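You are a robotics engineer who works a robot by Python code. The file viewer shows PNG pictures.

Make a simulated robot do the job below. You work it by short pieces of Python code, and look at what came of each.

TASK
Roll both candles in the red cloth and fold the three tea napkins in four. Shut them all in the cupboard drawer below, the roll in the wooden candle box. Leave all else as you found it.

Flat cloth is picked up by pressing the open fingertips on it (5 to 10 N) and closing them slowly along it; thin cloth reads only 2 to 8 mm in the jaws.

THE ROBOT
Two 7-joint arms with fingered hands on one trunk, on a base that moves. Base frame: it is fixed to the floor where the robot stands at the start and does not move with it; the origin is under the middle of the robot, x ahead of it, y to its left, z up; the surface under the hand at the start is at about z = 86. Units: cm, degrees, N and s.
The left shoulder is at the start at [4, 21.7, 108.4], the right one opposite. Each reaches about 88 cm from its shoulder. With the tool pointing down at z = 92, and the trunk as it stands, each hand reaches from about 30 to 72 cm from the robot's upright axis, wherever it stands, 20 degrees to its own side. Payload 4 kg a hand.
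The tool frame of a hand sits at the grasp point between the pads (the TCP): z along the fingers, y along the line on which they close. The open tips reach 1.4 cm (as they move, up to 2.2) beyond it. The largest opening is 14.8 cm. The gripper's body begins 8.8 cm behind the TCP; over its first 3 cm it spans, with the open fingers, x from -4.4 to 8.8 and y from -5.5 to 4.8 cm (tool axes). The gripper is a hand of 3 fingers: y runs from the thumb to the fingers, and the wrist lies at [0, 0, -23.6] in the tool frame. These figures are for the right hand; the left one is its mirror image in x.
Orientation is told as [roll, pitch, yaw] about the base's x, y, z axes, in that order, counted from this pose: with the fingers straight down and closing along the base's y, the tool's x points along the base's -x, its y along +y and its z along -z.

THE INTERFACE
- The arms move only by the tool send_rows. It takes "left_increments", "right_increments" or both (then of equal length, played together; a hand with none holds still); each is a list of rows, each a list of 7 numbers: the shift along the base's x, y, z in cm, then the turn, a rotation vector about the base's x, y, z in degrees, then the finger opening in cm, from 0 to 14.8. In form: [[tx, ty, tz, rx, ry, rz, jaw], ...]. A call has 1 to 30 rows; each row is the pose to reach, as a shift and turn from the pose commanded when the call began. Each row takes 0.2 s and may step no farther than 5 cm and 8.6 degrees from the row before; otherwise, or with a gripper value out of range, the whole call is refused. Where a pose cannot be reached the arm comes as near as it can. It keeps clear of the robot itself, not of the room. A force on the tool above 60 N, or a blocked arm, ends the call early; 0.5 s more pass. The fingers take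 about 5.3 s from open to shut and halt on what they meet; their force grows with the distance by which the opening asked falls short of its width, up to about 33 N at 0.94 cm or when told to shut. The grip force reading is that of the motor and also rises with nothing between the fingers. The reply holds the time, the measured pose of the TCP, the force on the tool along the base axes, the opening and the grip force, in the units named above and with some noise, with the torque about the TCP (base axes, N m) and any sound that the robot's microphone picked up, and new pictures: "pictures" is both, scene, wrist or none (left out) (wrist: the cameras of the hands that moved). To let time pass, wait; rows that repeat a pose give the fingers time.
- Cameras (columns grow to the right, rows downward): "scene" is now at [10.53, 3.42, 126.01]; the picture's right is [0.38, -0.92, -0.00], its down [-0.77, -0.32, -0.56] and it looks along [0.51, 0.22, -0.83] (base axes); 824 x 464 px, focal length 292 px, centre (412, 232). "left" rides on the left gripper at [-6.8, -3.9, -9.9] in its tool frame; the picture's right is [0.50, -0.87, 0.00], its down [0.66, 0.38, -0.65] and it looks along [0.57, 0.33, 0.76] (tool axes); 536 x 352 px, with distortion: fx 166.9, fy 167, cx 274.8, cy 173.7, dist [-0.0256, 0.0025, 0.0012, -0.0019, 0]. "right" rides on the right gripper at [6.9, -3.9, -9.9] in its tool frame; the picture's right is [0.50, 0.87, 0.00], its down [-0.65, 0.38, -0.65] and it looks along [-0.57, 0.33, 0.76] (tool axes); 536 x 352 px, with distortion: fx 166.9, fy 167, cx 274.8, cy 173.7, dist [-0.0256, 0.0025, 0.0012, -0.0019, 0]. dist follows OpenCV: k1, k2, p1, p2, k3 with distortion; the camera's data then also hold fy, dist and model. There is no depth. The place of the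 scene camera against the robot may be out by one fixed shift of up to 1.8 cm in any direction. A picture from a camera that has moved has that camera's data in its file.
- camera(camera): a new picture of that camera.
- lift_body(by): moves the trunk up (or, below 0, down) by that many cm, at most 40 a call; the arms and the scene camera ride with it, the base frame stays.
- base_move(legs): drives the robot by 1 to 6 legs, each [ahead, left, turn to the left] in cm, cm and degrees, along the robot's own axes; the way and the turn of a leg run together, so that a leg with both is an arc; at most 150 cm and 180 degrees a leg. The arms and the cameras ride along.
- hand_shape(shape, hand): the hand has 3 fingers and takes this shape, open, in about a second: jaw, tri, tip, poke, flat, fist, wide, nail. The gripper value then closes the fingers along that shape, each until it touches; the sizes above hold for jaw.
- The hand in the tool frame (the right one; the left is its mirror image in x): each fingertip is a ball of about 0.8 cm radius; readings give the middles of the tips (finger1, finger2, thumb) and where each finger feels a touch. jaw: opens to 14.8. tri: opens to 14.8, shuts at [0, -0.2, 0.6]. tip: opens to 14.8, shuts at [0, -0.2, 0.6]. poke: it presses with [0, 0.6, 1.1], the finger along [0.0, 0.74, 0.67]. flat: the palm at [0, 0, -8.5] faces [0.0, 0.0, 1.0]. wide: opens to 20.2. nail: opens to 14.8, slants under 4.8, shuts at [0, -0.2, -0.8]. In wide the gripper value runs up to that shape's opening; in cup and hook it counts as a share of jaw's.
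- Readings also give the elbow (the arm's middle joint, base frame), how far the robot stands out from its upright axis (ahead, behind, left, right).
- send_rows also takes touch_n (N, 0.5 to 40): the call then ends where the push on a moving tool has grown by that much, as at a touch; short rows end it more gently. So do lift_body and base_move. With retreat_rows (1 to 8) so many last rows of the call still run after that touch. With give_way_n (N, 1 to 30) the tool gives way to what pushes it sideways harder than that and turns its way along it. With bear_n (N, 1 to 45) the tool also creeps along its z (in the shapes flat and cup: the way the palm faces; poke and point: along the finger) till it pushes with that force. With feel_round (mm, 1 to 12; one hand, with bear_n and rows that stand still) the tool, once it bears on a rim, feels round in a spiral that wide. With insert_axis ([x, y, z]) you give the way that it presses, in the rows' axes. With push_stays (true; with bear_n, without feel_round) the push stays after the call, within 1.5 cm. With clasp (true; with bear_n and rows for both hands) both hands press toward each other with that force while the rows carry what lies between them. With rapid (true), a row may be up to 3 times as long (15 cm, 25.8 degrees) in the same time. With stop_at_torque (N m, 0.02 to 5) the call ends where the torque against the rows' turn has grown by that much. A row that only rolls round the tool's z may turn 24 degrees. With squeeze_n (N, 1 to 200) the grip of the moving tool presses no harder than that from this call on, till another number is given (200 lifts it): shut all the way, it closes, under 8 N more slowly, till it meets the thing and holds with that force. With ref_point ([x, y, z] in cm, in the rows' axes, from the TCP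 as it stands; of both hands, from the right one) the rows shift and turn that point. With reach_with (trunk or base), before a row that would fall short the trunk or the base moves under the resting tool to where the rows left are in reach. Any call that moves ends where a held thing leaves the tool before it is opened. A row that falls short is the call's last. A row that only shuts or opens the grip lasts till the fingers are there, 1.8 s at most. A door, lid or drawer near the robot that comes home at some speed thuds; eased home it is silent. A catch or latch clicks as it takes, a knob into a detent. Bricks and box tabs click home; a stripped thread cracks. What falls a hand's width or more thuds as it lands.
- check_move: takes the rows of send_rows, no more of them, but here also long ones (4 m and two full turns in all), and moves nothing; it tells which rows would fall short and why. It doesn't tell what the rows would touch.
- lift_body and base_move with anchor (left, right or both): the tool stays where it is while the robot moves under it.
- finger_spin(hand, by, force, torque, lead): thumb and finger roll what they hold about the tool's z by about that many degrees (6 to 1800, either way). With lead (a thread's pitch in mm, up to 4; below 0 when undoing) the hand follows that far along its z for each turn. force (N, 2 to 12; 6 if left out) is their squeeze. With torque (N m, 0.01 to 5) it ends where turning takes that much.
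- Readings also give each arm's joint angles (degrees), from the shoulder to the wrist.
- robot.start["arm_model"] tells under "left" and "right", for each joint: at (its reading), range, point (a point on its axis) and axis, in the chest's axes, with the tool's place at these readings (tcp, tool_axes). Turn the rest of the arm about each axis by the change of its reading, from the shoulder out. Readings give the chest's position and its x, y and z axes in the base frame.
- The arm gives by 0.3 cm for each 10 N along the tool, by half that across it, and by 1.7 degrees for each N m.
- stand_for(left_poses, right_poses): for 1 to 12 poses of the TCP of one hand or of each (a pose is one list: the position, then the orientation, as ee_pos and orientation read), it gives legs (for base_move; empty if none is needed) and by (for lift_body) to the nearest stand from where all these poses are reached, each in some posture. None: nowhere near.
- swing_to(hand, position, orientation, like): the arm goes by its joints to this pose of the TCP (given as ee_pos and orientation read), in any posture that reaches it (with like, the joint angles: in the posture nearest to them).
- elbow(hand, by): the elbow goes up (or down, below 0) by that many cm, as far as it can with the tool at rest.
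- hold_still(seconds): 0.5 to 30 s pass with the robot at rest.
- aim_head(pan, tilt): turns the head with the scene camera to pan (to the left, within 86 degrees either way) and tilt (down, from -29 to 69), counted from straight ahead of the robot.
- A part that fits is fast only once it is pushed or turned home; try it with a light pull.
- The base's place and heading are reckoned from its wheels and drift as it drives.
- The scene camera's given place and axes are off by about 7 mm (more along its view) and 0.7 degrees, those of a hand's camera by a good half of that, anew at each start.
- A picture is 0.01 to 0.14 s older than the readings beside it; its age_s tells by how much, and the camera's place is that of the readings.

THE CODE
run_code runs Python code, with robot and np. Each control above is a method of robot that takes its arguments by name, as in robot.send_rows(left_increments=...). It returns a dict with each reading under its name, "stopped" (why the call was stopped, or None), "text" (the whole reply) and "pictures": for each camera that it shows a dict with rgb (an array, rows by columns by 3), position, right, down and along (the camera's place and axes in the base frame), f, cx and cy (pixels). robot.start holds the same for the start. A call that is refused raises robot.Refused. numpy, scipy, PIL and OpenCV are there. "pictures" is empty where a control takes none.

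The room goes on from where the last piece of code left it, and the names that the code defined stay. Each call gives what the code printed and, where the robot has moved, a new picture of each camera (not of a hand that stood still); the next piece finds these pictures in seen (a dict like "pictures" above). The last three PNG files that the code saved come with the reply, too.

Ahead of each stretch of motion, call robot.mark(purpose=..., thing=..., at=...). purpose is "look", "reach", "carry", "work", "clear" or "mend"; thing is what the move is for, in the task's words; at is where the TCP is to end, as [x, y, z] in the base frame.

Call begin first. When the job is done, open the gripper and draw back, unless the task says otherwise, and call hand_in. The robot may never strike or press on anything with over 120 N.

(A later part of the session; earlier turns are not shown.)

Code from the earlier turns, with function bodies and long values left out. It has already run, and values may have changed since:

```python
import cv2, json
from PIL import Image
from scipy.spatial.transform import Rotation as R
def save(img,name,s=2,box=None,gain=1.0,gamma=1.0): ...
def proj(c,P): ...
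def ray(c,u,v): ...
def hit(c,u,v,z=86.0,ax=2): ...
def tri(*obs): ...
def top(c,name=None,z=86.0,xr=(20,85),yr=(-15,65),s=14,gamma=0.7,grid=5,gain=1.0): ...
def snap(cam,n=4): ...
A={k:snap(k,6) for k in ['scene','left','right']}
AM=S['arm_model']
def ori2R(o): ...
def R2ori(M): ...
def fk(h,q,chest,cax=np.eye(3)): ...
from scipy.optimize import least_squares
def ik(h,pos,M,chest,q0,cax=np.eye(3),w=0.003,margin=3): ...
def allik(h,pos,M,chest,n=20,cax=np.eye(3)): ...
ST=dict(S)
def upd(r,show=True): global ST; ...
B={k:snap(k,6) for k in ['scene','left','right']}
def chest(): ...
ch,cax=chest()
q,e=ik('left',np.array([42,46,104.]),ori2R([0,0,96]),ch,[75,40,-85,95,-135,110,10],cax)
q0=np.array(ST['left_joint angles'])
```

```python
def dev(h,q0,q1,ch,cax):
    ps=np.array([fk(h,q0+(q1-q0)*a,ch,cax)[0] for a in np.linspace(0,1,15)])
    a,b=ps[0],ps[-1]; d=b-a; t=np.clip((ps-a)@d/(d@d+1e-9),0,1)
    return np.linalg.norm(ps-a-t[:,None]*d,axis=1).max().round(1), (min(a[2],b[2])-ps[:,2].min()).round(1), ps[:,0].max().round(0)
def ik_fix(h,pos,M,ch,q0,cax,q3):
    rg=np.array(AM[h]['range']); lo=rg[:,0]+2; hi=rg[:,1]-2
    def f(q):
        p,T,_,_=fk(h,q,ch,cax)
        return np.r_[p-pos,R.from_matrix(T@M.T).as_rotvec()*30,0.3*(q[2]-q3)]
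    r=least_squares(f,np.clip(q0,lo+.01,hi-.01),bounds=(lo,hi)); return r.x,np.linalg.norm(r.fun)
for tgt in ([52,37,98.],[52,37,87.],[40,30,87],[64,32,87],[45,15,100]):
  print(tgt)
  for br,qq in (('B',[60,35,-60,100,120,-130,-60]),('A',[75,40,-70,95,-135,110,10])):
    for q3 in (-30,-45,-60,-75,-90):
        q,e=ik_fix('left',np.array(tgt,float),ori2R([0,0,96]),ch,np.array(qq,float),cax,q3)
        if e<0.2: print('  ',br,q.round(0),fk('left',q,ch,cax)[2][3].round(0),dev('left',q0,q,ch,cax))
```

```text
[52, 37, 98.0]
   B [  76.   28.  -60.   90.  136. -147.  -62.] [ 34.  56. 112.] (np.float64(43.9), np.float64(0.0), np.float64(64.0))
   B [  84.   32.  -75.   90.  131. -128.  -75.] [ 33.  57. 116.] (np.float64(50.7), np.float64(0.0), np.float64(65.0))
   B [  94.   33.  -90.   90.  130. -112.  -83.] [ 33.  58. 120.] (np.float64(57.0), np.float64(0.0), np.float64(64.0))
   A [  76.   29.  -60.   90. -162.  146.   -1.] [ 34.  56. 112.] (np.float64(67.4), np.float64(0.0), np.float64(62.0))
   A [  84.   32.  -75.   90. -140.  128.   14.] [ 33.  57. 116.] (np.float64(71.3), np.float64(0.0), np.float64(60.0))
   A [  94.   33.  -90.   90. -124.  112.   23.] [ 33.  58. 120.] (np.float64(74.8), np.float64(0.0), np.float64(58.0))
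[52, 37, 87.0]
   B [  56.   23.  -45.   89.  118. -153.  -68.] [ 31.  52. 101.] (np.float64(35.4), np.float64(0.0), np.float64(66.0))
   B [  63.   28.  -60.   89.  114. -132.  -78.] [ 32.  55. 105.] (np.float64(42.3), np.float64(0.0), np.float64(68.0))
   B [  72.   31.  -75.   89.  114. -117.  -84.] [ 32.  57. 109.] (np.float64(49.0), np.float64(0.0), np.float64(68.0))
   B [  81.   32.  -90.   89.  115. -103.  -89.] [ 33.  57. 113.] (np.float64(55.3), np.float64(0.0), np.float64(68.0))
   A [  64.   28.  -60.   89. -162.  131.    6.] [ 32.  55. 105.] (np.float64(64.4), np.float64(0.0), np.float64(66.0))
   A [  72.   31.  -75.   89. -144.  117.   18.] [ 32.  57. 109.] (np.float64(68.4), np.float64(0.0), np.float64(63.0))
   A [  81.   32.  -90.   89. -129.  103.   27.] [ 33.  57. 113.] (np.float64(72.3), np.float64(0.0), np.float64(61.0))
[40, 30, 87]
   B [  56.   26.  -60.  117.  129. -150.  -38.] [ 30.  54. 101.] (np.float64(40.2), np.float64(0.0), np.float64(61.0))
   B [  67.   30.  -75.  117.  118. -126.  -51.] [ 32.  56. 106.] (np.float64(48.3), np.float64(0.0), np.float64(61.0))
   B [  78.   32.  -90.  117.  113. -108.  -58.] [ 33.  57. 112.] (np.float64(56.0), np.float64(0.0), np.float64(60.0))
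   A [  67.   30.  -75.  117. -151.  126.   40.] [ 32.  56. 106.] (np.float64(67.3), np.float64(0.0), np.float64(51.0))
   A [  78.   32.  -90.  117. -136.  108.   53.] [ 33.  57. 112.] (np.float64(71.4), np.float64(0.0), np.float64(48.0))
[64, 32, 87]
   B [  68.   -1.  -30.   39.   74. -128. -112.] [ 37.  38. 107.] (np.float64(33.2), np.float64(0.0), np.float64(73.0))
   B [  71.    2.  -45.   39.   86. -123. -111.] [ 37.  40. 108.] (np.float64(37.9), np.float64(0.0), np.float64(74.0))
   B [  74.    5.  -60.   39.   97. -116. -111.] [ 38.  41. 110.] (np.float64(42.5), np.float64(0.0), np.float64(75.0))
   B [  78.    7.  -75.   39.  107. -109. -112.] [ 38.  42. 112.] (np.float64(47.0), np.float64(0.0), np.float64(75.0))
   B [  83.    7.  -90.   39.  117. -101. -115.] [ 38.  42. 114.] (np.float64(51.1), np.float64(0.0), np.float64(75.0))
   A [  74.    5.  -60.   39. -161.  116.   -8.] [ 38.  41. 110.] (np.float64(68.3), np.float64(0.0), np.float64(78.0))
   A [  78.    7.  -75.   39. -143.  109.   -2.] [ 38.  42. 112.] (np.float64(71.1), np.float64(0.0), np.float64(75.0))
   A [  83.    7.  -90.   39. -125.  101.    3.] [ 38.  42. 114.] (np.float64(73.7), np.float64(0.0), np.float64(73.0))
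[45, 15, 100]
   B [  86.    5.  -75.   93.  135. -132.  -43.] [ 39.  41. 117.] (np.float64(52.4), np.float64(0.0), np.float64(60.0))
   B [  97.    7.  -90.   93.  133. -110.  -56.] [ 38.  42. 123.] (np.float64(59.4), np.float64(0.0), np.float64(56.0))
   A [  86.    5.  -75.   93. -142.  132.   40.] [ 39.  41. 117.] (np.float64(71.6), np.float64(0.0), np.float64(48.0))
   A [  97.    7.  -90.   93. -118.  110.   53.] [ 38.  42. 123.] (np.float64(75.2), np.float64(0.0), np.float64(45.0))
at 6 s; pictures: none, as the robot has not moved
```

```python
pA=np.array(ST['left_ee_pos']); pB=np.array([48,42,100.])
qB,e=ik_fix('left',pB,ori2R([0,0,96]),ch,np.array([60,35,-60,100,120,-130,-60.]),cax,-70); print(qB.round(0),e)
rg=np.array(AM['left']['range'])
K=2
def knots(x): return np.vstack([q0,x.reshape(K,7),qB])
def cost(x):
    Q=knots(x); res=[]
    n=6; tot=(K+1)*n
    for k in range(K+1):
        for j in range(n):
            a=j/n; q=Q[k]+(Q[k+1]-Q[k])*a; s=(k*n+j)/tot
            p,T,pts,_=fk('left',q,ch,cax)
            d=pB-pA; t=np.clip((p-pA)@d/(d@d),0,1)
            res+=list(p-pA-t*d)+[8*(1+T[2,2])]+[3*max(0,p[0]-54),2*max(0,98-p[2]),max(0,100-pts[3][2])]
        res+=list(0.08*(Q[k+1]-Q[k]))
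    return np.array(res)
x0=np.concatenate([q0+(qB-q0)*(k+1)/(K+1) for k in range(K)])
sol=least_squares(cost,x0,bounds=(np.tile(rg[:,0]+6,K),np.tile(rg[:,1]-6,K)))
Q=knots(sol.x)
for k in range(len(Q)):
    p,T,pts,_=fk('left',Q[k],ch,cax); print(Q[k].round(0),p.round(1),R2ori(T).round(0),T[:,2].round(2),pts[3].round(0))
    if k<len(Q)-1: print('   ',dev('left',Q[k],Q[k+1],ch,cax))
```

```text
[  83.   41.  -70.  100.  138. -135.  -69.] 6.238540438528917e-11
[  99.  -11.   82.  108.  -61. -119.   32.] [ 35.4  64.  104.6] [ 0. -0.  4.] [ 0.  0. -1.] [ 38.  36. 124.]
    (np.float64(1.0), np.float64(0.0), np.float64(37.0))
[  56.  -17.   36.  138.    4. -158.   -2.] [ 37.4  59.5 103. ] [ 29.  19. -65.] [ 0.32  0.47 -0.82] [ 33.  31. 101.]
    (np.float64(10.0), np.float64(0.0), np.float64(42.0))
[  16.   53.   25.  138.  129. -158.  -36.] [ 36.3  63.1 103.1] [-29.  25. 139.] [ 0.6   0.13 -0.79] [ 9. 69. 99.]
    (np.float64(1.1), np.float64(0.3), np.float64(48.0))
[  83.   41.  -70.  100.  138. -135.  -69.] [ 48.  42. 100.] [-0. -0. 96.] [ 0.  0. -1.] [ 30.  62. 116.]
at 6 s; pictures: none, as the robot has not moved
```

```python
def boxd(p,lo,hi):
    return np.linalg.norm(np.maximum(0,np.maximum(np.array(lo)-p,p-np.array(hi))))
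def clear(p): return min(boxd(p,[31,-9,0],[75,47,91]),boxd(p,[8,47,0],[75,150,80]))
def cost(x):
    Q=knots(x); res=[]
    n=7; tot=(K+1)*n
    for k in range(K+1):
        for j in range(n):
            a=j/n; q=Q[k]+(Q[k+1]-Q[k])*a
            p,T,pts,_=fk('left',q,ch,cax)
            d=pB-pA; t=np.clip((p-pA)@d/(d@d),0,1)
            res+=list(0.5*(p-pA-t*d))+[4*(1+T[2,2])]+[3*max(0,p[0]-54),2*max(0,99-p[2]),4*max(0,15-clear(pts[3]))]
        res+=list(0.12*(Q[k+1]-Q[k]))
    return np.array(res)
for K in (1,2):
    x0=np.concatenate([q0+(qB-q0)*(k+1)/(K+1) for k in range(K)])
    sol=least_squares(cost,x0,bounds=(np.tile(rg[:,0]+6,K),np.tile(rg[:,1]-6,K)))
    Q=knots(sol.x); print('K',K)
    for k in range(len(Q)):
        p,T,pts,_=fk('left',Q[k],ch,cax); print(Q[k].round(0),p.round(1),R2ori(T).round(0),T[:,2].round(2),pts[3].round(0))
        if k<len(Q)-1: print('   ',dev('left',Q[k],Q[k+1],ch,cax),min(clear(fk('left',Q[k]+(Q[k+1]-Q[k])*a,ch,cax)[2][3]) for a in np.linspace(0,1,12)))
    globals()['Q%d'%K]=Q
```

```text
K 1
[  99.  -11.   82.  108.  -61. -119.   32.] [ 35.4  64.  104.6] [ 0. -0.  4.] [ 0.  0. -1.] [ 38.  36. 124.]
    (np.float64(22.2), np.float64(0.0), np.float64(47.0)) 13.698098537449384
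[  30.   42.   -0.  131.   90. -158.  -19.] [ 45.8  63.6 102.2] [-34.  35. 164.] [ 0.61  0.41 -0.68] [17. 64. 96.]
    (np.float64(4.0), np.float64(0.7), np.float64(51.0)) 16.367882138973684
[  83.   41.  -70.  100.  138. -135.  -69.] [ 48.  42. 100.] [-0. -0. 96.] [ 0.  0. -1.] [ 30.  62. 116.]
K 2
[  99.  -11.   82.  108.  -61. -119.   32.] [ 35.4  64.  104.6] [ 0. -0.  4.] [ 0.  0. -1.] [ 38.  36. 124.]
    (np.float64(0.9), np.float64(0.0), np.float64(37.0)) 24.440353935868984
[  84.   -4.   68.  107.  -16. -158.   -2.] [ 36.8  65.7 102.8] [  3.  -5. -57.] [ 0.09 -0.04 -0.99] [ 39.  41. 115.]
    (np.float64(19.5), np.float64(0.0), np.float64(50.0)) 13.903948466461907
[  35.   43.   -7.  130.  104. -158.  -36.] [ 46.7  57.5 100.5] [-34.  21. 138.] [ 0.6   0.22 -0.77] [18. 64. 98.]
    (np.float64(2.2), np.float64(1.0), np.float64(50.0)) 17.769984557757397
[  83.   41.  -70.  100.  138. -135.  -69.] [ 48.  42. 100.] [-0. -0. 96.] [ 0.  0. -1.] [ 30.  62. 116.]
at 6 s; pictures: none, as the robot has not moved
```

```python
robot.mark(purpose='reach',thing='first candle',at=[48,42,100])
qs=[(Q1[0]+Q1[1])/2,Q1[1],Q1[2]]
for q in qs:
    p,T,pts,_=fk('left',q,ch,cax); print(p.round(1),R2ori(T).round(0),pts[3].round(0))
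    try:
        r=upd(robot.swing_to(hand='left',position=list(map(float,p)),orientation=list(map(float,R2ori(T))),like=list(map(float,q))))
        if r['stopped']: break
    except robot.Refused as e:
        print('refused',e); break
```

```text
[ 36.8  82.  116.5] [ 55.  14. -38.] [ 34.  52. 106.]
t=9.3 stop=None
  l p=[36.79, 82.01, 116.47] o=[55.0, 14.1, -38.2] F=[-0.9, 1.8, -0.9] w=14.78 g=0.0 q=[88, -2, 63, 120, -23, -99, -41]
  r p=[44.92, 4.89, 103.37] o=[0.0, 0.1, -0.1] F=[0.5, -0.3, -0.1] w=14.78 g=0.0 q=[103, 36, -90, 111, -114, 114, 131]
[ 45.8  63.6 102.2] [-34.  35. 164.] [17. 64. 96.]
t=13.5 stop=None
  l p=[45.84, 63.59, 102.18] o=[-33.9, 35.2, 164.6] F=[-0.5, 1.5, -0.2] w=14.78 g=0.0 q=[32, 50, -7, 131, 92, -151, -13]
  r p=[44.92, 4.94, 103.38] o=[0.0, 0.1, -0.1] F=[0.1, 0.1, -0.5] w=14.78 g=0.1 q=[103, 36, -90, 111, -114, 114, 131]
[ 48.  42. 100.] [-0. -0. 96.] [ 30.  62. 116.]
t=16.7 stop=None
  l p=[48.03, 42.0, 100.03] o=[-0.1, -0.2, 96.2] F=[-0.2, -0.2, 0.2] w=14.78 g=0.2 q=[85, 41, -71, 101, 139, -134, -67]
  r p=[44.93, 4.88, 103.36] o=[0.0, 0.1, -0.1] F=[-0.2, -0.2, -0.3] w=14.78 g=0.0 q=[103, 36, -90, 111, -114, 114, 131]
at 17 s; pictures: scene, left
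```

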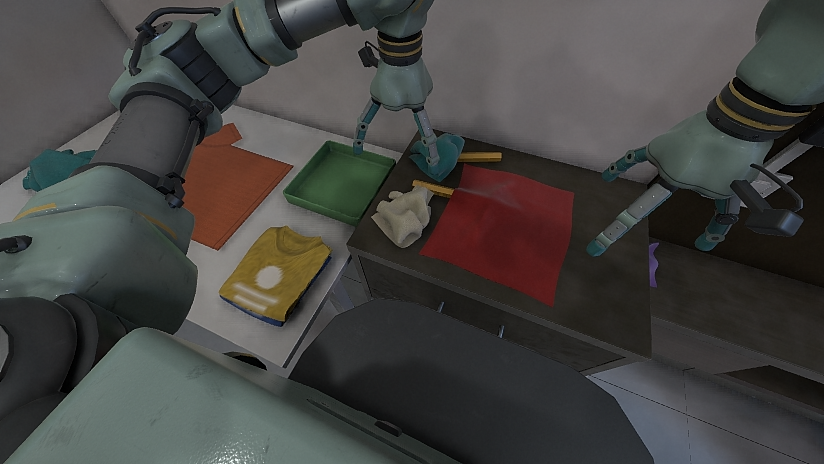

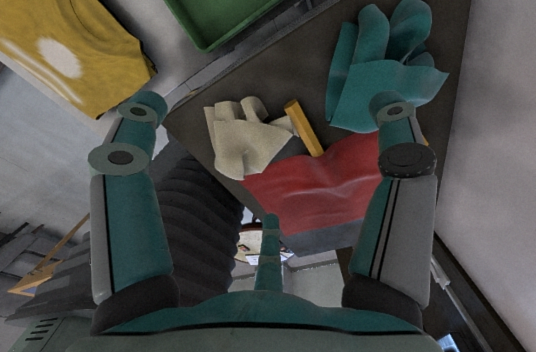

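```python
C={k:snap(k,5) for k in ['scene','left']}
save(C['left'],'l.png',6,box=(190,0,460,240),gamma=0.7)
top(C['left'],'t.png',z=86.8,xr=(30,75),yr=(15,52),s=24)
save(C['scene'],'s.png',9,box=(360,120,520,260),gamma=0.7)
```

```text
at 17 s; pictures: l.png, t.png, s.png
```

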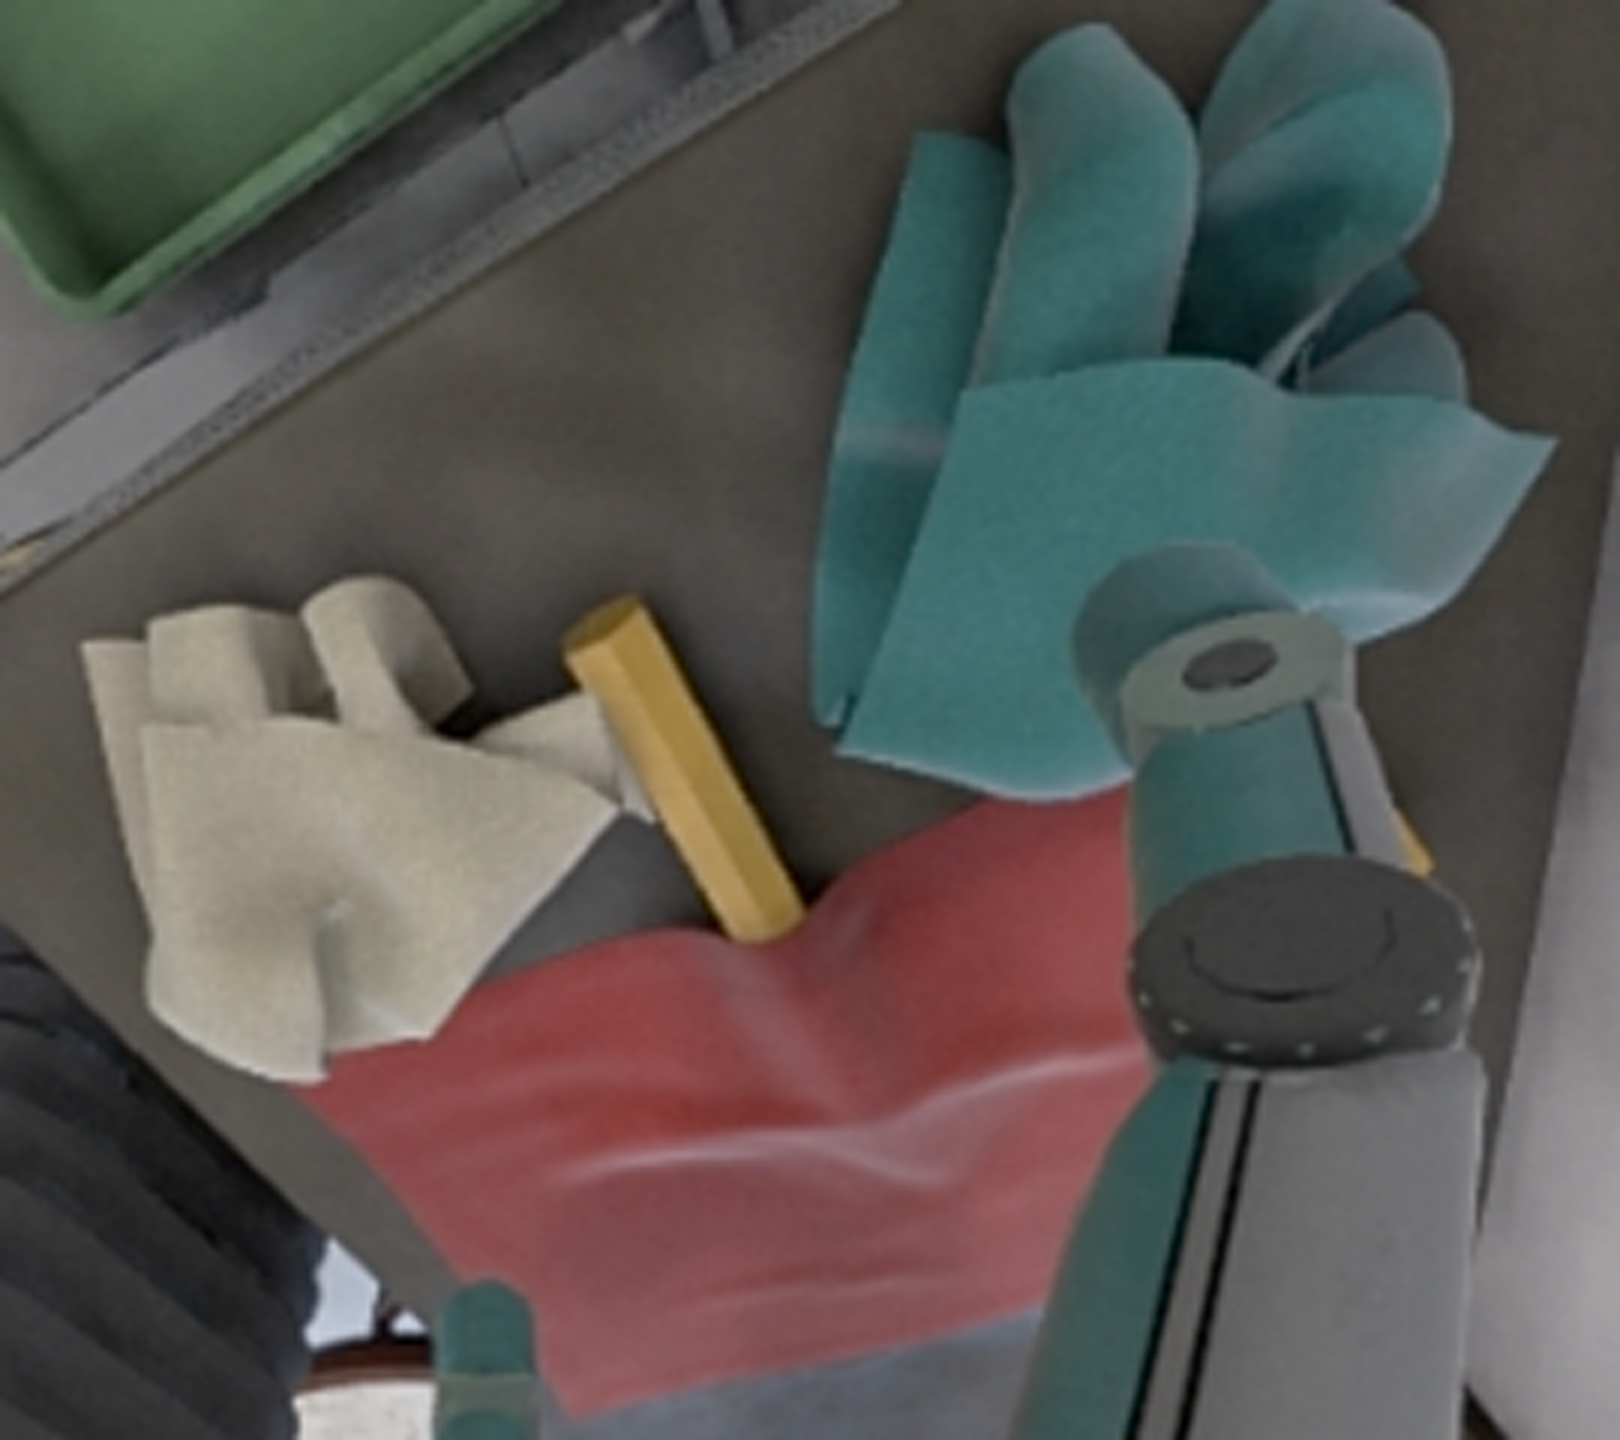

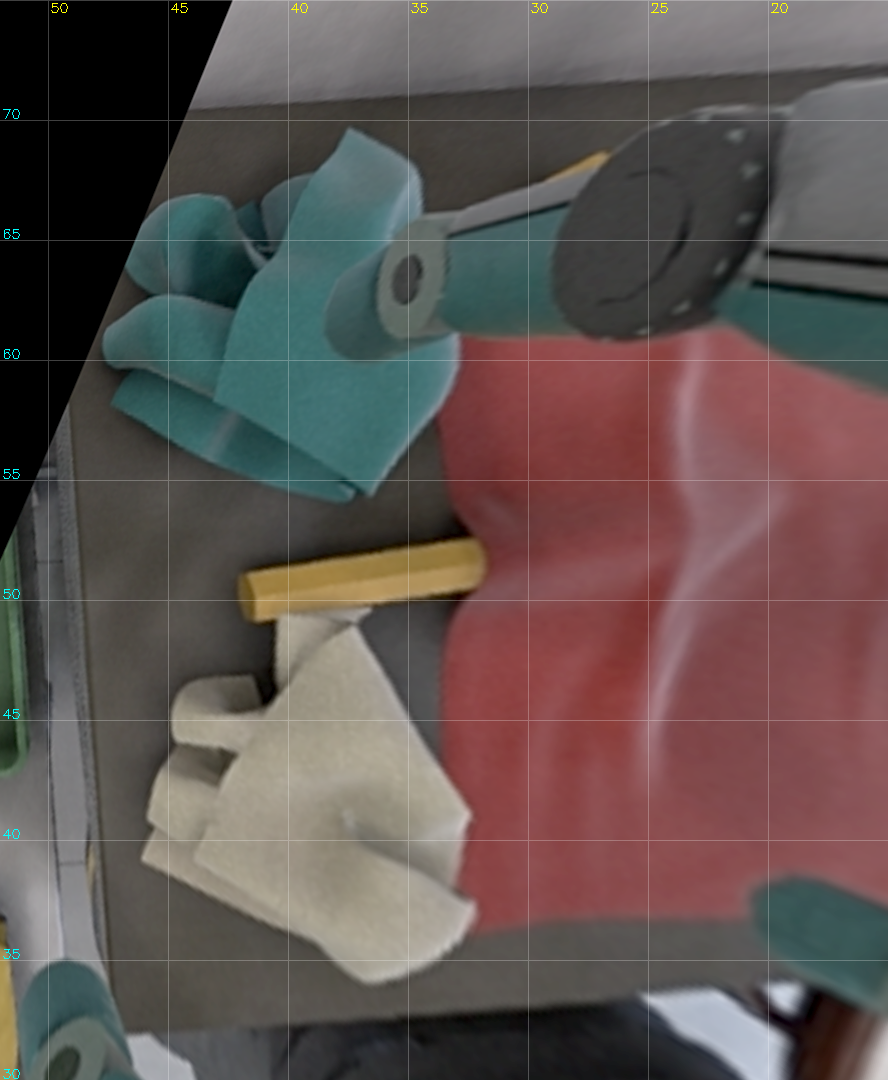

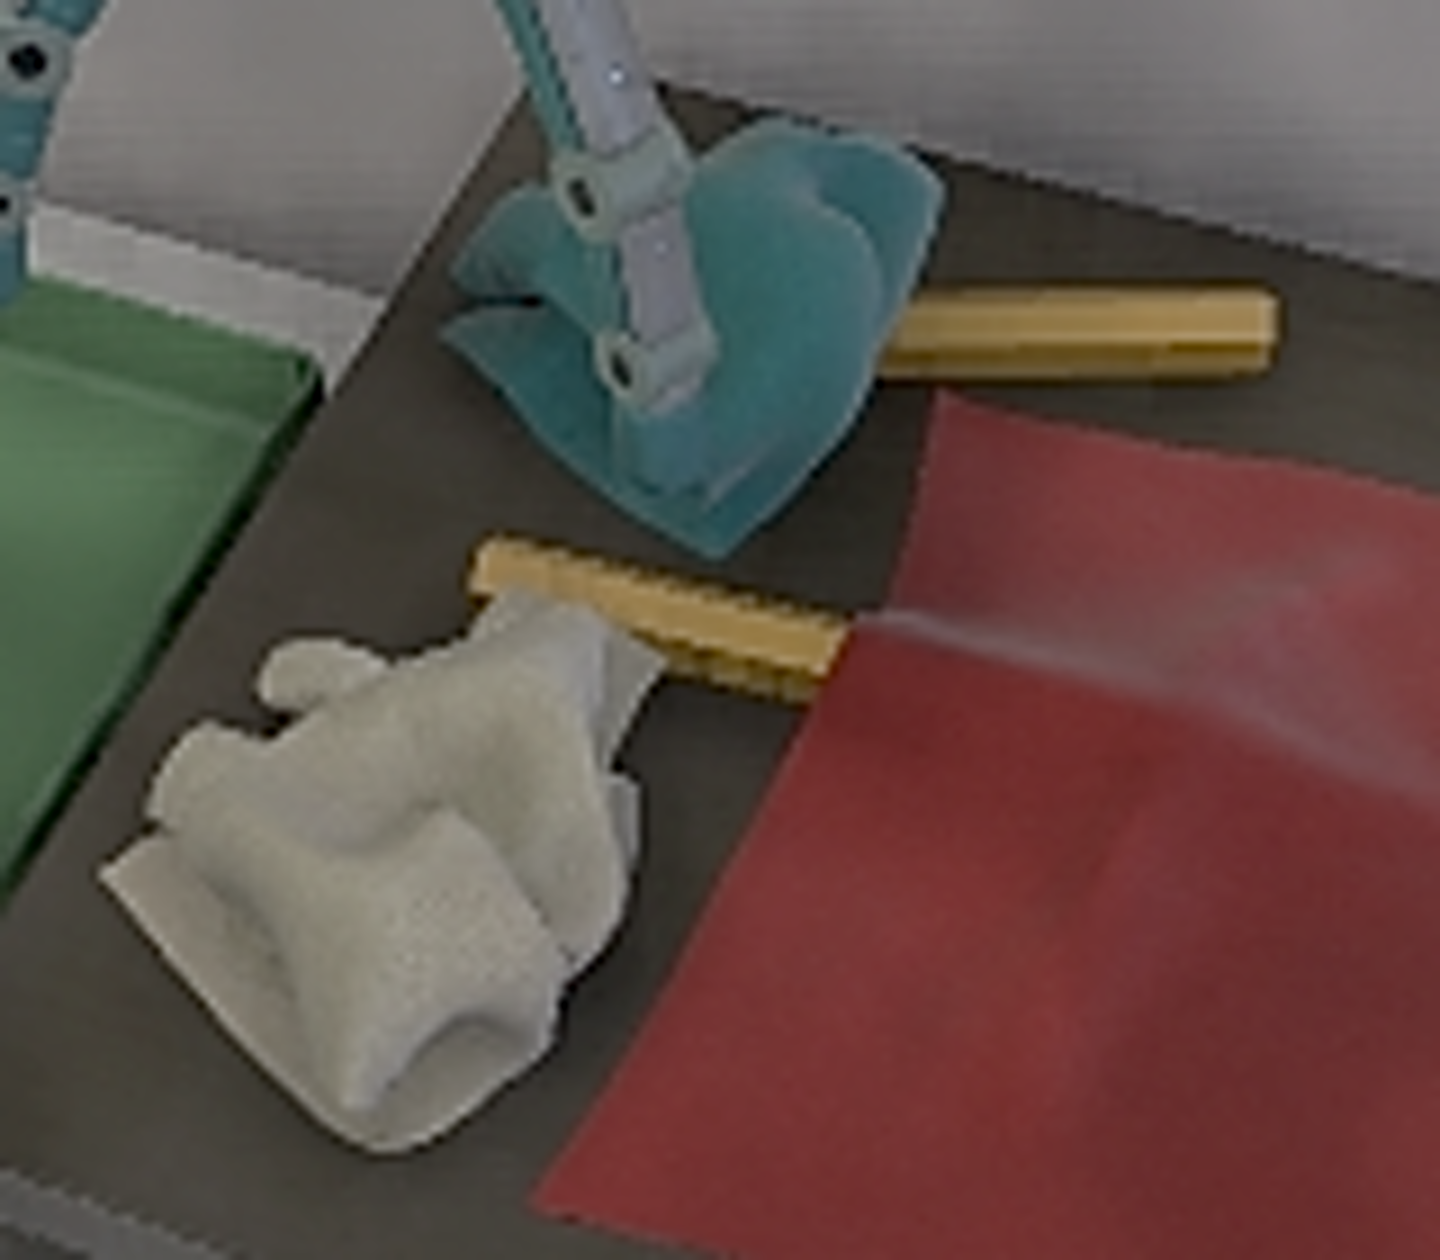

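```python
from scipy.spatial.transform import Slerp
from scipy.interpolate import PchipInterpolator
JAW={'left':14.8,'right':14.8}
def pose(h): return np.array(ST[h+'_ee_pos'],float),ori2R(ST[h+'_orientation'])
def asR(o):
    o=np.asarray(o,float); return o if o.shape==(3,3) else ori2R(o)
def Rot(yaw=0,tilt=(0,0)):
    # yaw about z, then a lean given as rotation vector (x,y) in base axes, degrees
    return R.from_rotvec([tilt[0],tilt[1],0],degrees=True).as_matrix()@ori2R([0,0,yaw])
def build(plans,v=4.0,w=7.5,ease=True,nmin=1):
    # plans: {hand:[(pos,ori,jaw),...]} same number of waypoints; smooth path through them
    hs=list(plans); n=len(plans[hs[0]]); D={}
    for h in hs:
        p0,M0=pose(h); P=[p0]; Ms=[M0]; J=[JAW[h]]
        for wp in plans[h]:
            P.append(P[-1] if wp[0] is None else np.array(wp[0],float)); Ms.append(Ms[-1] if wp[1] is None else asR(wp[1])); J.append(J[-1] if wp[2] is None else wp[2])
        D[h]=(np.array(P),R.from_matrix(np.array(Ms)),np.array(J,float))
    seg=np.zeros(n)
    for h in hs:
        P,Rs,J=D[h]
        d=np.linalg.norm(np.diff(P,axis=0),axis=1)/v
        a=np.degrees((Rs[1:]*Rs[:-1].inv()).magnitude())/w
        j=np.where(np.abs(np.diff(J))>0,np.abs(np.diff(J))/0.62,0)*build.jw
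        seg=np.maximum(seg,np.maximum(np.maximum(d,a),j))
    seg=np.maximum(seg,0.05); T=np.r_[0,np.cumsum(seg)]
    N=max(nmin,int(np.ceil(T[-1]+(1.5 if ease else 0))))
    while True:
        if ease and N>=3:
            vel=np.minimum(1,np.minimum((np.arange(N)+0.9)/2.2,(N-np.arange(N)-0.1)/2.2)); s=np.cumsum(vel)/vel.sum()*T[-1]
        else: s=np.arange(1,N+1)/N*T[-1]
        s=np.clip(s,0,T[-1]); out={}; ok=True
        for h in hs:
            P,Rs,J=D[h]
            pp=PchipInterpolator(T,P,axis=0)(s) if n>1 else P[0]+(P[1]-P[0])*(s/T[-1])[:,None]
            rr=Slerp(T,Rs)(s); jj=np.interp(s,T,J)
            out[h]=(pp,rr,jj)
            dp=np.linalg.norm(np.diff(np.vstack([P[0],pp]),axis=0),axis=1).max()
            ra=R.concatenate([Rs[0],rr]); da=np.degrees((ra[1:]*ra[:-1].inv()).magnitude()).max()
            if dp>4.9 or da>8.4: ok=False
        if ok: return out,N
        N+=1
build.jw=1.0
def rows_of(h,pp,rr,jj,base=None):
    p0,M0=pose(h) if base is None else base
    rv=(rr*R.from_matrix(M0).inv()).as_rotvec(degrees=True)
    return [[float(x) for x in np.r_[p-p0,r_,np.clip(j,0,14.8)]] for p,r_,j in zip(pp,rv,jj)]
def move(left=None,right=None,v=4.0,w=7.5,ease=True,nmin=1,check=False,show=True,hold=0,**kw):
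    plans={h:x for h,x in (('left',left),('right',right)) if x}
    out,N=build(plans,v,w,ease,nmin)
    if hold:
        idx=np.r_[np.arange(N),[N-1]*hold].astype(int); out={h:(a[idx],b[idx],c[idx]) for h,(a,b,c) in out.items()}; N+=hold
    if check:
        idx=np.unique(np.linspace(0,N-1,min(N,30)).round().astype(int))
        r=robot.check_move(**{h+'_increments':rows_of(h,a[idx],b[idx],c[idx]) for h,(a,b,c) in out.items()}); print(N,'rows:',r['text']); return r
    k=int(np.ceil(N/30)); cuts=np.linspace(0,N,k+1).round().astype(int); base={h:pose(h) for h in out}
    for i0,i1 in zip(cuts[:-1],cuts[1:]):
        r=robot.send_rows(**{h+'_increments':rows_of(h,a[i0:i1],b[i0:i1],c[i0:i1],base[h]) for h,(a,b,c) in out.items()},**kw)
        for h,(a,b,c) in out.items():
            JAW[h]=float(c[i1-1]); base[h]=(a[i1-1],b[i1-1].as_matrix())
        upd(r,show and (i1==N or bool(r['stopped'])))
        if r['stopped']: break
    extra=[l for l in r['text'].split('\n') if not l.startswith(('time_s','left_','right_','trunk','robot x','stands','chest','head'))]
    if extra and show: print('  ',extra)
    return r
def tips(h):
    p,M=pose(h); return (p+np.array(ST[h+'_fingertips'])@M.T).round(2)
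robot.mark(purpose='reach',thing='red cloth',at=[50.8,5.4,88])
M=Rot(2,(-8,0))
move(right=[([49.5,5.3,95],M,None),([50.8,5.4,89.3],M,None)])
r=move(right=[([50.8,5.4,86.8],M,None)],v=0.5,ease=False,touch_n=3.5)
print(tips('right')); print(r['text'])
```

```text
t=19.1 stop=None
  l p=[48.02, 42.03, 100.02] o=[-0.1, -0.2, 96.2] F=[0.0, -0.5, 0.0] w=14.78 g=0.0 q=[85, 41, -71, 101, 139, -134, -67]
  r p=[50.64, 5.39, 89.46] o=[-8.0, 0.2, 2.0] F=[0.4, 0.5, 0.3] w=14.78 g=0.1 q=[91, 27, -100, 97, -126, 106, 128]
   ["right joints allow a turn about the tool's z of: [70.0, -310.0]"]
t=20.8 stop=stopped in row 6 (right hand): the force on the tool changed by as much as was asked; the commanded pose now lies on the row's line, as far along as the tool got
  l p=[48.07, 42.02, 99.98] o=[0.0, -0.2, 96.2] F=[-0.2, -0.6, -0.1] w=14.78 g=0.1 q=[85, 41, -71, 101, 139, -134, -67]
  r p=[50.75, 5.43, 87.99] o=[-7.8, 0.1, 2.0] F=[0.2, -0.2, 1.4] w=14.78 g=0.0 q=[89, 27, -100, 97, -127, 104, 128]
   ["right joints allow a turn about the tool's z of: [70.0, -310.0]", "stopped in row 6 (right hand): the force on the tool changed by as much as was asked; the commanded pose now lies on the row's line, as far along as the tool got"]
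[[43.48  9.09 86.82]
 [57.7   9.68 86.78]
 [51.01 -2.77 88.51]]
time_s: 20.8
left_ee_pos: [48.07, 42.02, 99.98]
left_orientation: [0.0, -0.2, 96.2]
left_ft_force: [-0.2, -0.6, -0.1]
left_wrist_torque: [0.1, -0.03, -0.02]
left_width: 14.78
left_gripper_force: 0.1
left_shape: jaw
left_fingertips: [[-7.15, 4.1, 0.62], [7.01, 4.04, 0.62], [-0.03, -8.14, 0.56]]
left_joint angles: [85.2, 41.1, -71.1, 101.3, 139.3, -134.8, -67.8]
left_elbow: [30.0, 62.2, 116.2]
right_ee_pos: [50.75, 5.43, 87.99]
right_orientation: [-7.8, 0.1, 2.0]
right_ft_force: [0.2, -0.2, 1.4]
right_wrist_torque: [0.08, 0.0, 0.01]
right_width: 14.78
right_gripper_force: 0.0
right_shape: jaw
right_fingertips: [[7.14, 4.04, 0.64], [-7.1, 4.13, 0.64], [0.03, -8.2, 0.6]]
right_joint angles: [89.7, 27.6, -100.8, 97.1, -127.2, 104.7, 128.8]
right_elbow: [39.5, -16.7, 117.0]
right joints allow a turn about the tool's z of: [70.0, -310.0]
trunk travel left (down, up): [-34.8, 15.8]
robot x, y, heading: [-0.54, 16.5, 3.5]
stands out: [59.0, 28.0, 51.0, 43.0]
chest position: [0.07, 16.76, 117.62]
chest axes: [[0.9979, 0.065, -0.0051], [-0.065, 0.9979, -0.0005], [0.0051, 0.0008, 1.0]]
head pan, tilt: [22.6, 55.9]
stopped in row 6 (right hand): the force on the tool changed by as much as was asked; the commanded pose now lies on the row's line, as far along as the tool got
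at 21 s; pictures: scene, right
```

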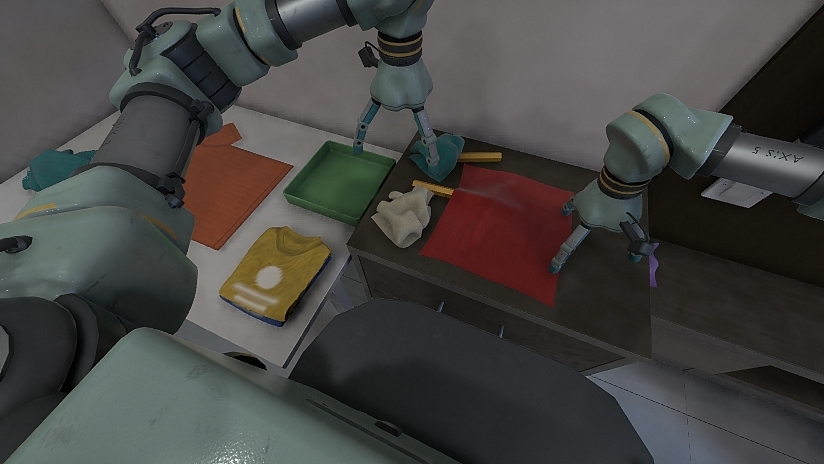

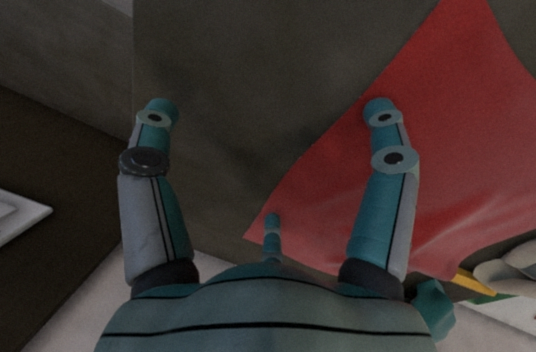

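```python
robot.mark(purpose='work',thing='red cloth',at=[51.2,-5.4,88])
p,M=pose('right')
r=move(right=[(p+[0.4,-10.8,0],None,None)],v=1.2,bear_n=3)
```

```text
t=23.5 stop=None
  l p=[48.02, 41.97, 100.03] o=[-0.1, -0.2, 96.2] F=[0.3, -0.5, 0.2] w=14.78 g=0.0 q=[85, 41, -71, 101, 139, -134, -67]
  r p=[51.14, -5.41, 88.07] o=[-7.9, 0.2, 2.0] F=[1.0, 0.2, 0.7] w=14.76 g=0.1 q=[91, 41, -102, 100, -127, 102, 119]
   ["right joints allow a turn about the tool's z of: [80.0, -300.0]"]
at 24 s; pictures: scene, right
```

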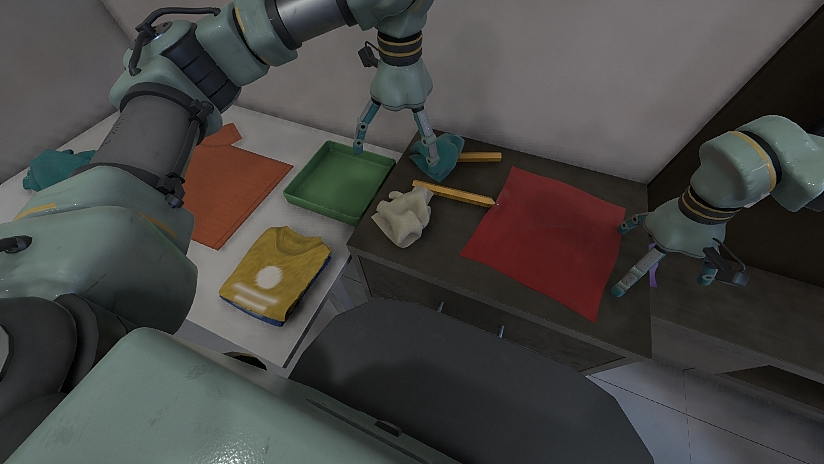

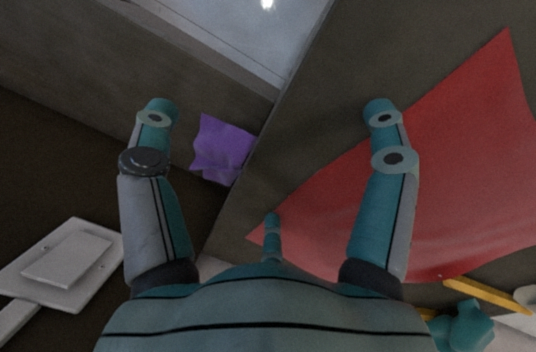

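```python
D={k:snap(k,5) for k in ['scene','left','right']}
top(D['scene'],'s.png',z=85.9,xr=(30,78),yr=(-12,52),s=20)
top(D['left'],'t.png',z=86.9,xr=(30,75),yr=(5,52),s=22)
save(D['right'],'r.png',9,box=(170,90,300,220),gamma=0.7)
```

```text
at 24 s; pictures: s.png, t.png, r.png
```

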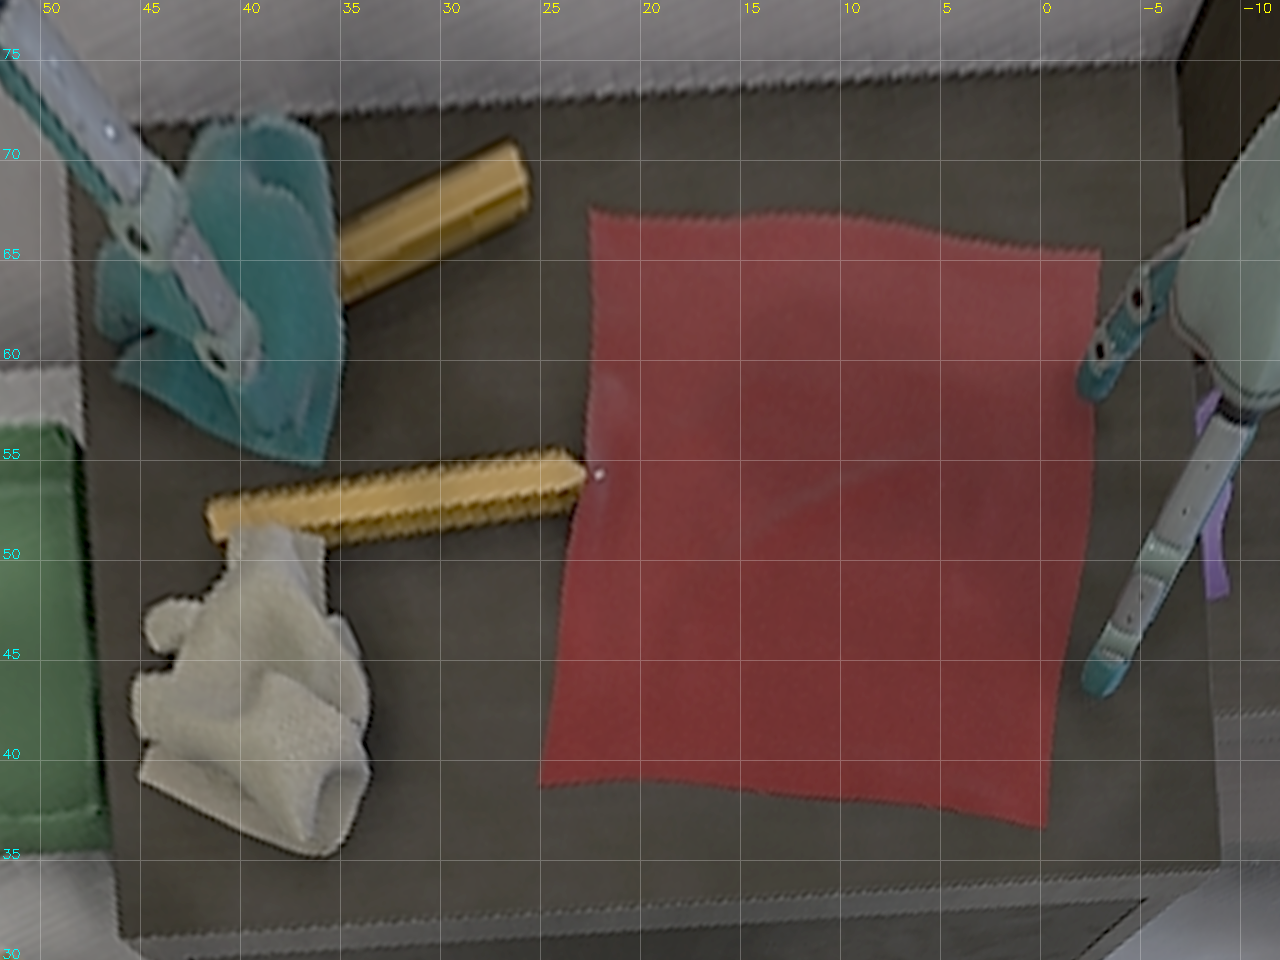

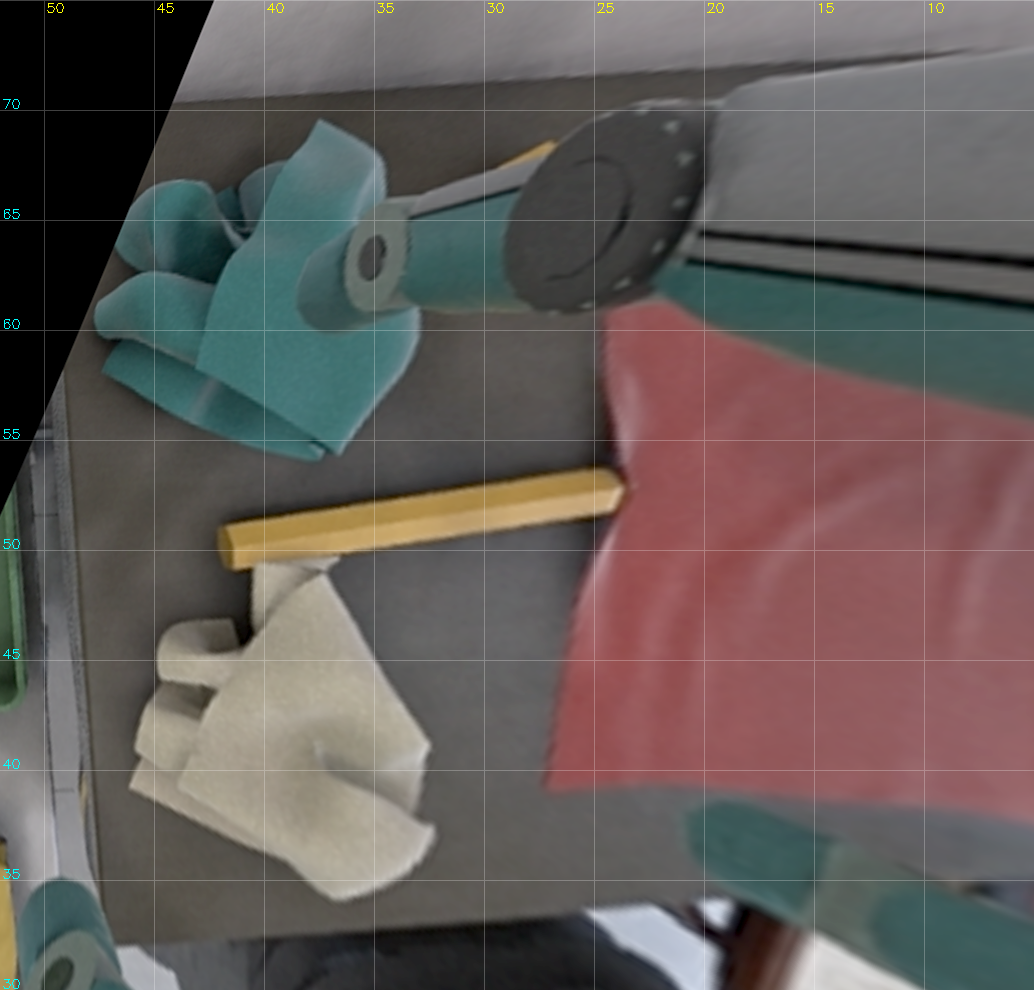

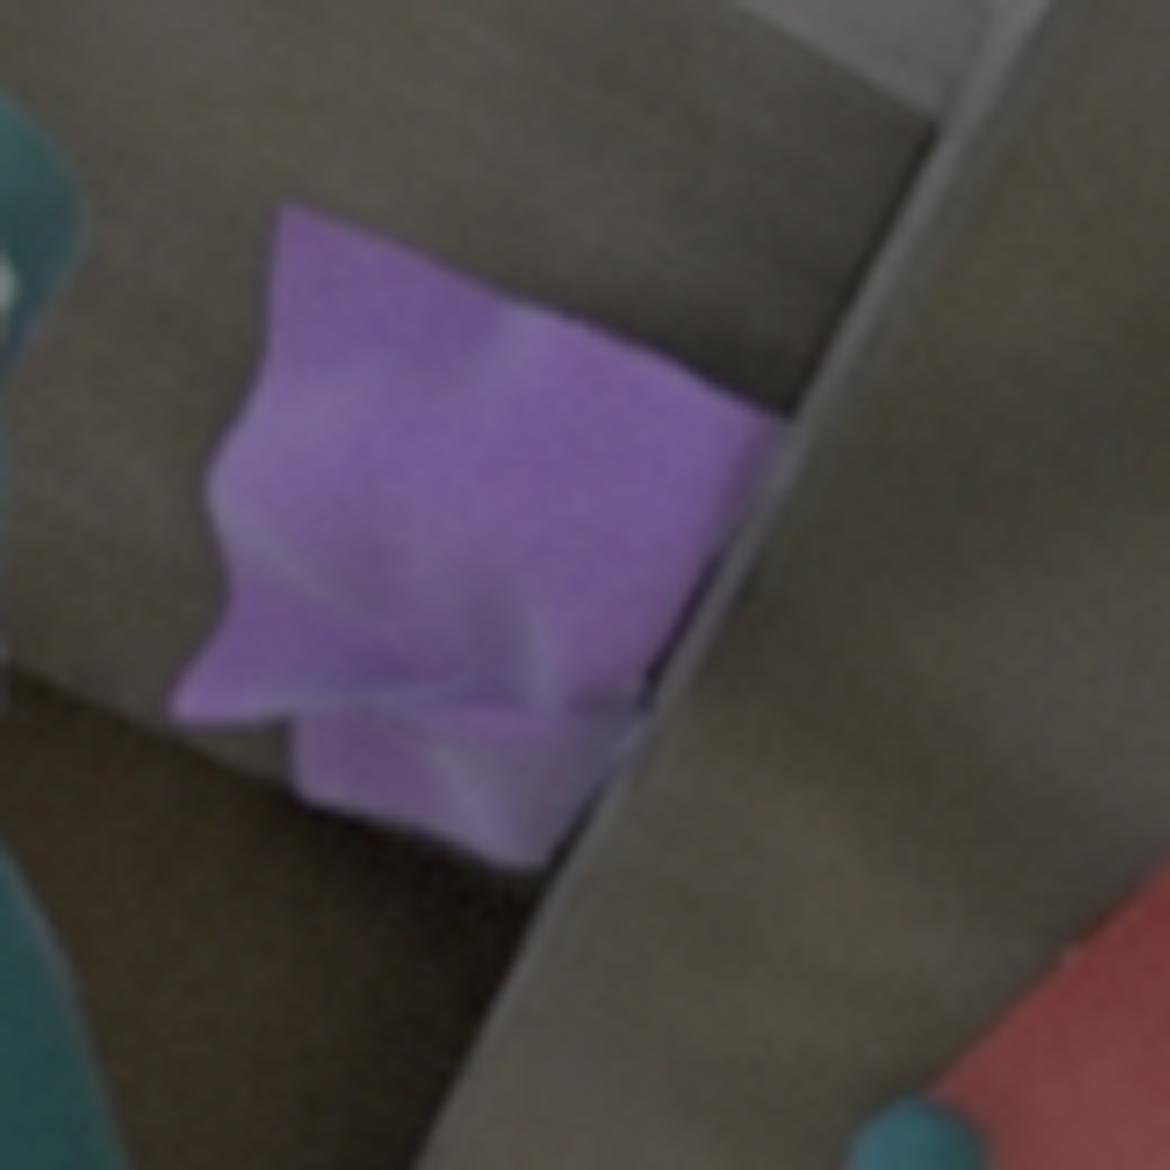

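```python
def mosaic(items,name,half=14,s=12,gamma=0.6):
    tiles=[]
    for c,u,v in items:
        a=np.pad(c['rgb'],((50,50),(50,50),(0,0)))
        u0,v0=int(u)-half,int(v)-half
        t=a[v0+50:v0+50+2*half,u0+50:u0+50+2*half]
        t=cv2.resize(((t/255.)**gamma*255).astype(np.uint8),None,fx=s,fy=s,interpolation=cv2.INTER_CUBIC)
        cv2.drawMarker(t,(int((u-u0)*s),int((v-v0)*s)),(0,255,0),0,14,1)
        cv2.putText(t,'%d: %.1f,%.1f'%(len(tiles),u,v),(3,14),0,0.5,(255,255,0),1)
        tiles.append(t)
    while len(tiles)%4: tiles.append(np.zeros_like(tiles[0]))
    Image.fromarray(np.vstack([np.hstack(tiles[i:i+4]) for i in range(0,len(tiles),4)])).save(name)
tr=tips('right'); tl=tips('left')
it=[(D['scene'],*proj(D['scene'],p)) for p in list(tr)+list(tl[:2])]
it+=[(D['right'],*proj(D['right'],p)) for p in tr]+[(D['left'],*proj(D['left'],p)) for p in tl]
mosaic(it,'s.png',half=24,s=7)
it=[(D['scene'],597,321),(D['scene'],460.5,255),(D['scene'],626,208),(D['scene'],512,166),(D['right'],507,27),(D['right'],245,238),(D['left'],*proj(D['left'],[39.1,27.3,86.9])),(D['left'],164,122),(D['scene'],347.5,246.5),(D['scene'],653,360),(D['left'],*proj(D['left'],[37.5,1.5,86])),(D['right'],*proj(D['right'],[67,23.5,86]))]
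mosaic(it,'t.png')
```

```text
at 24 s; pictures: s.png, t.png
```

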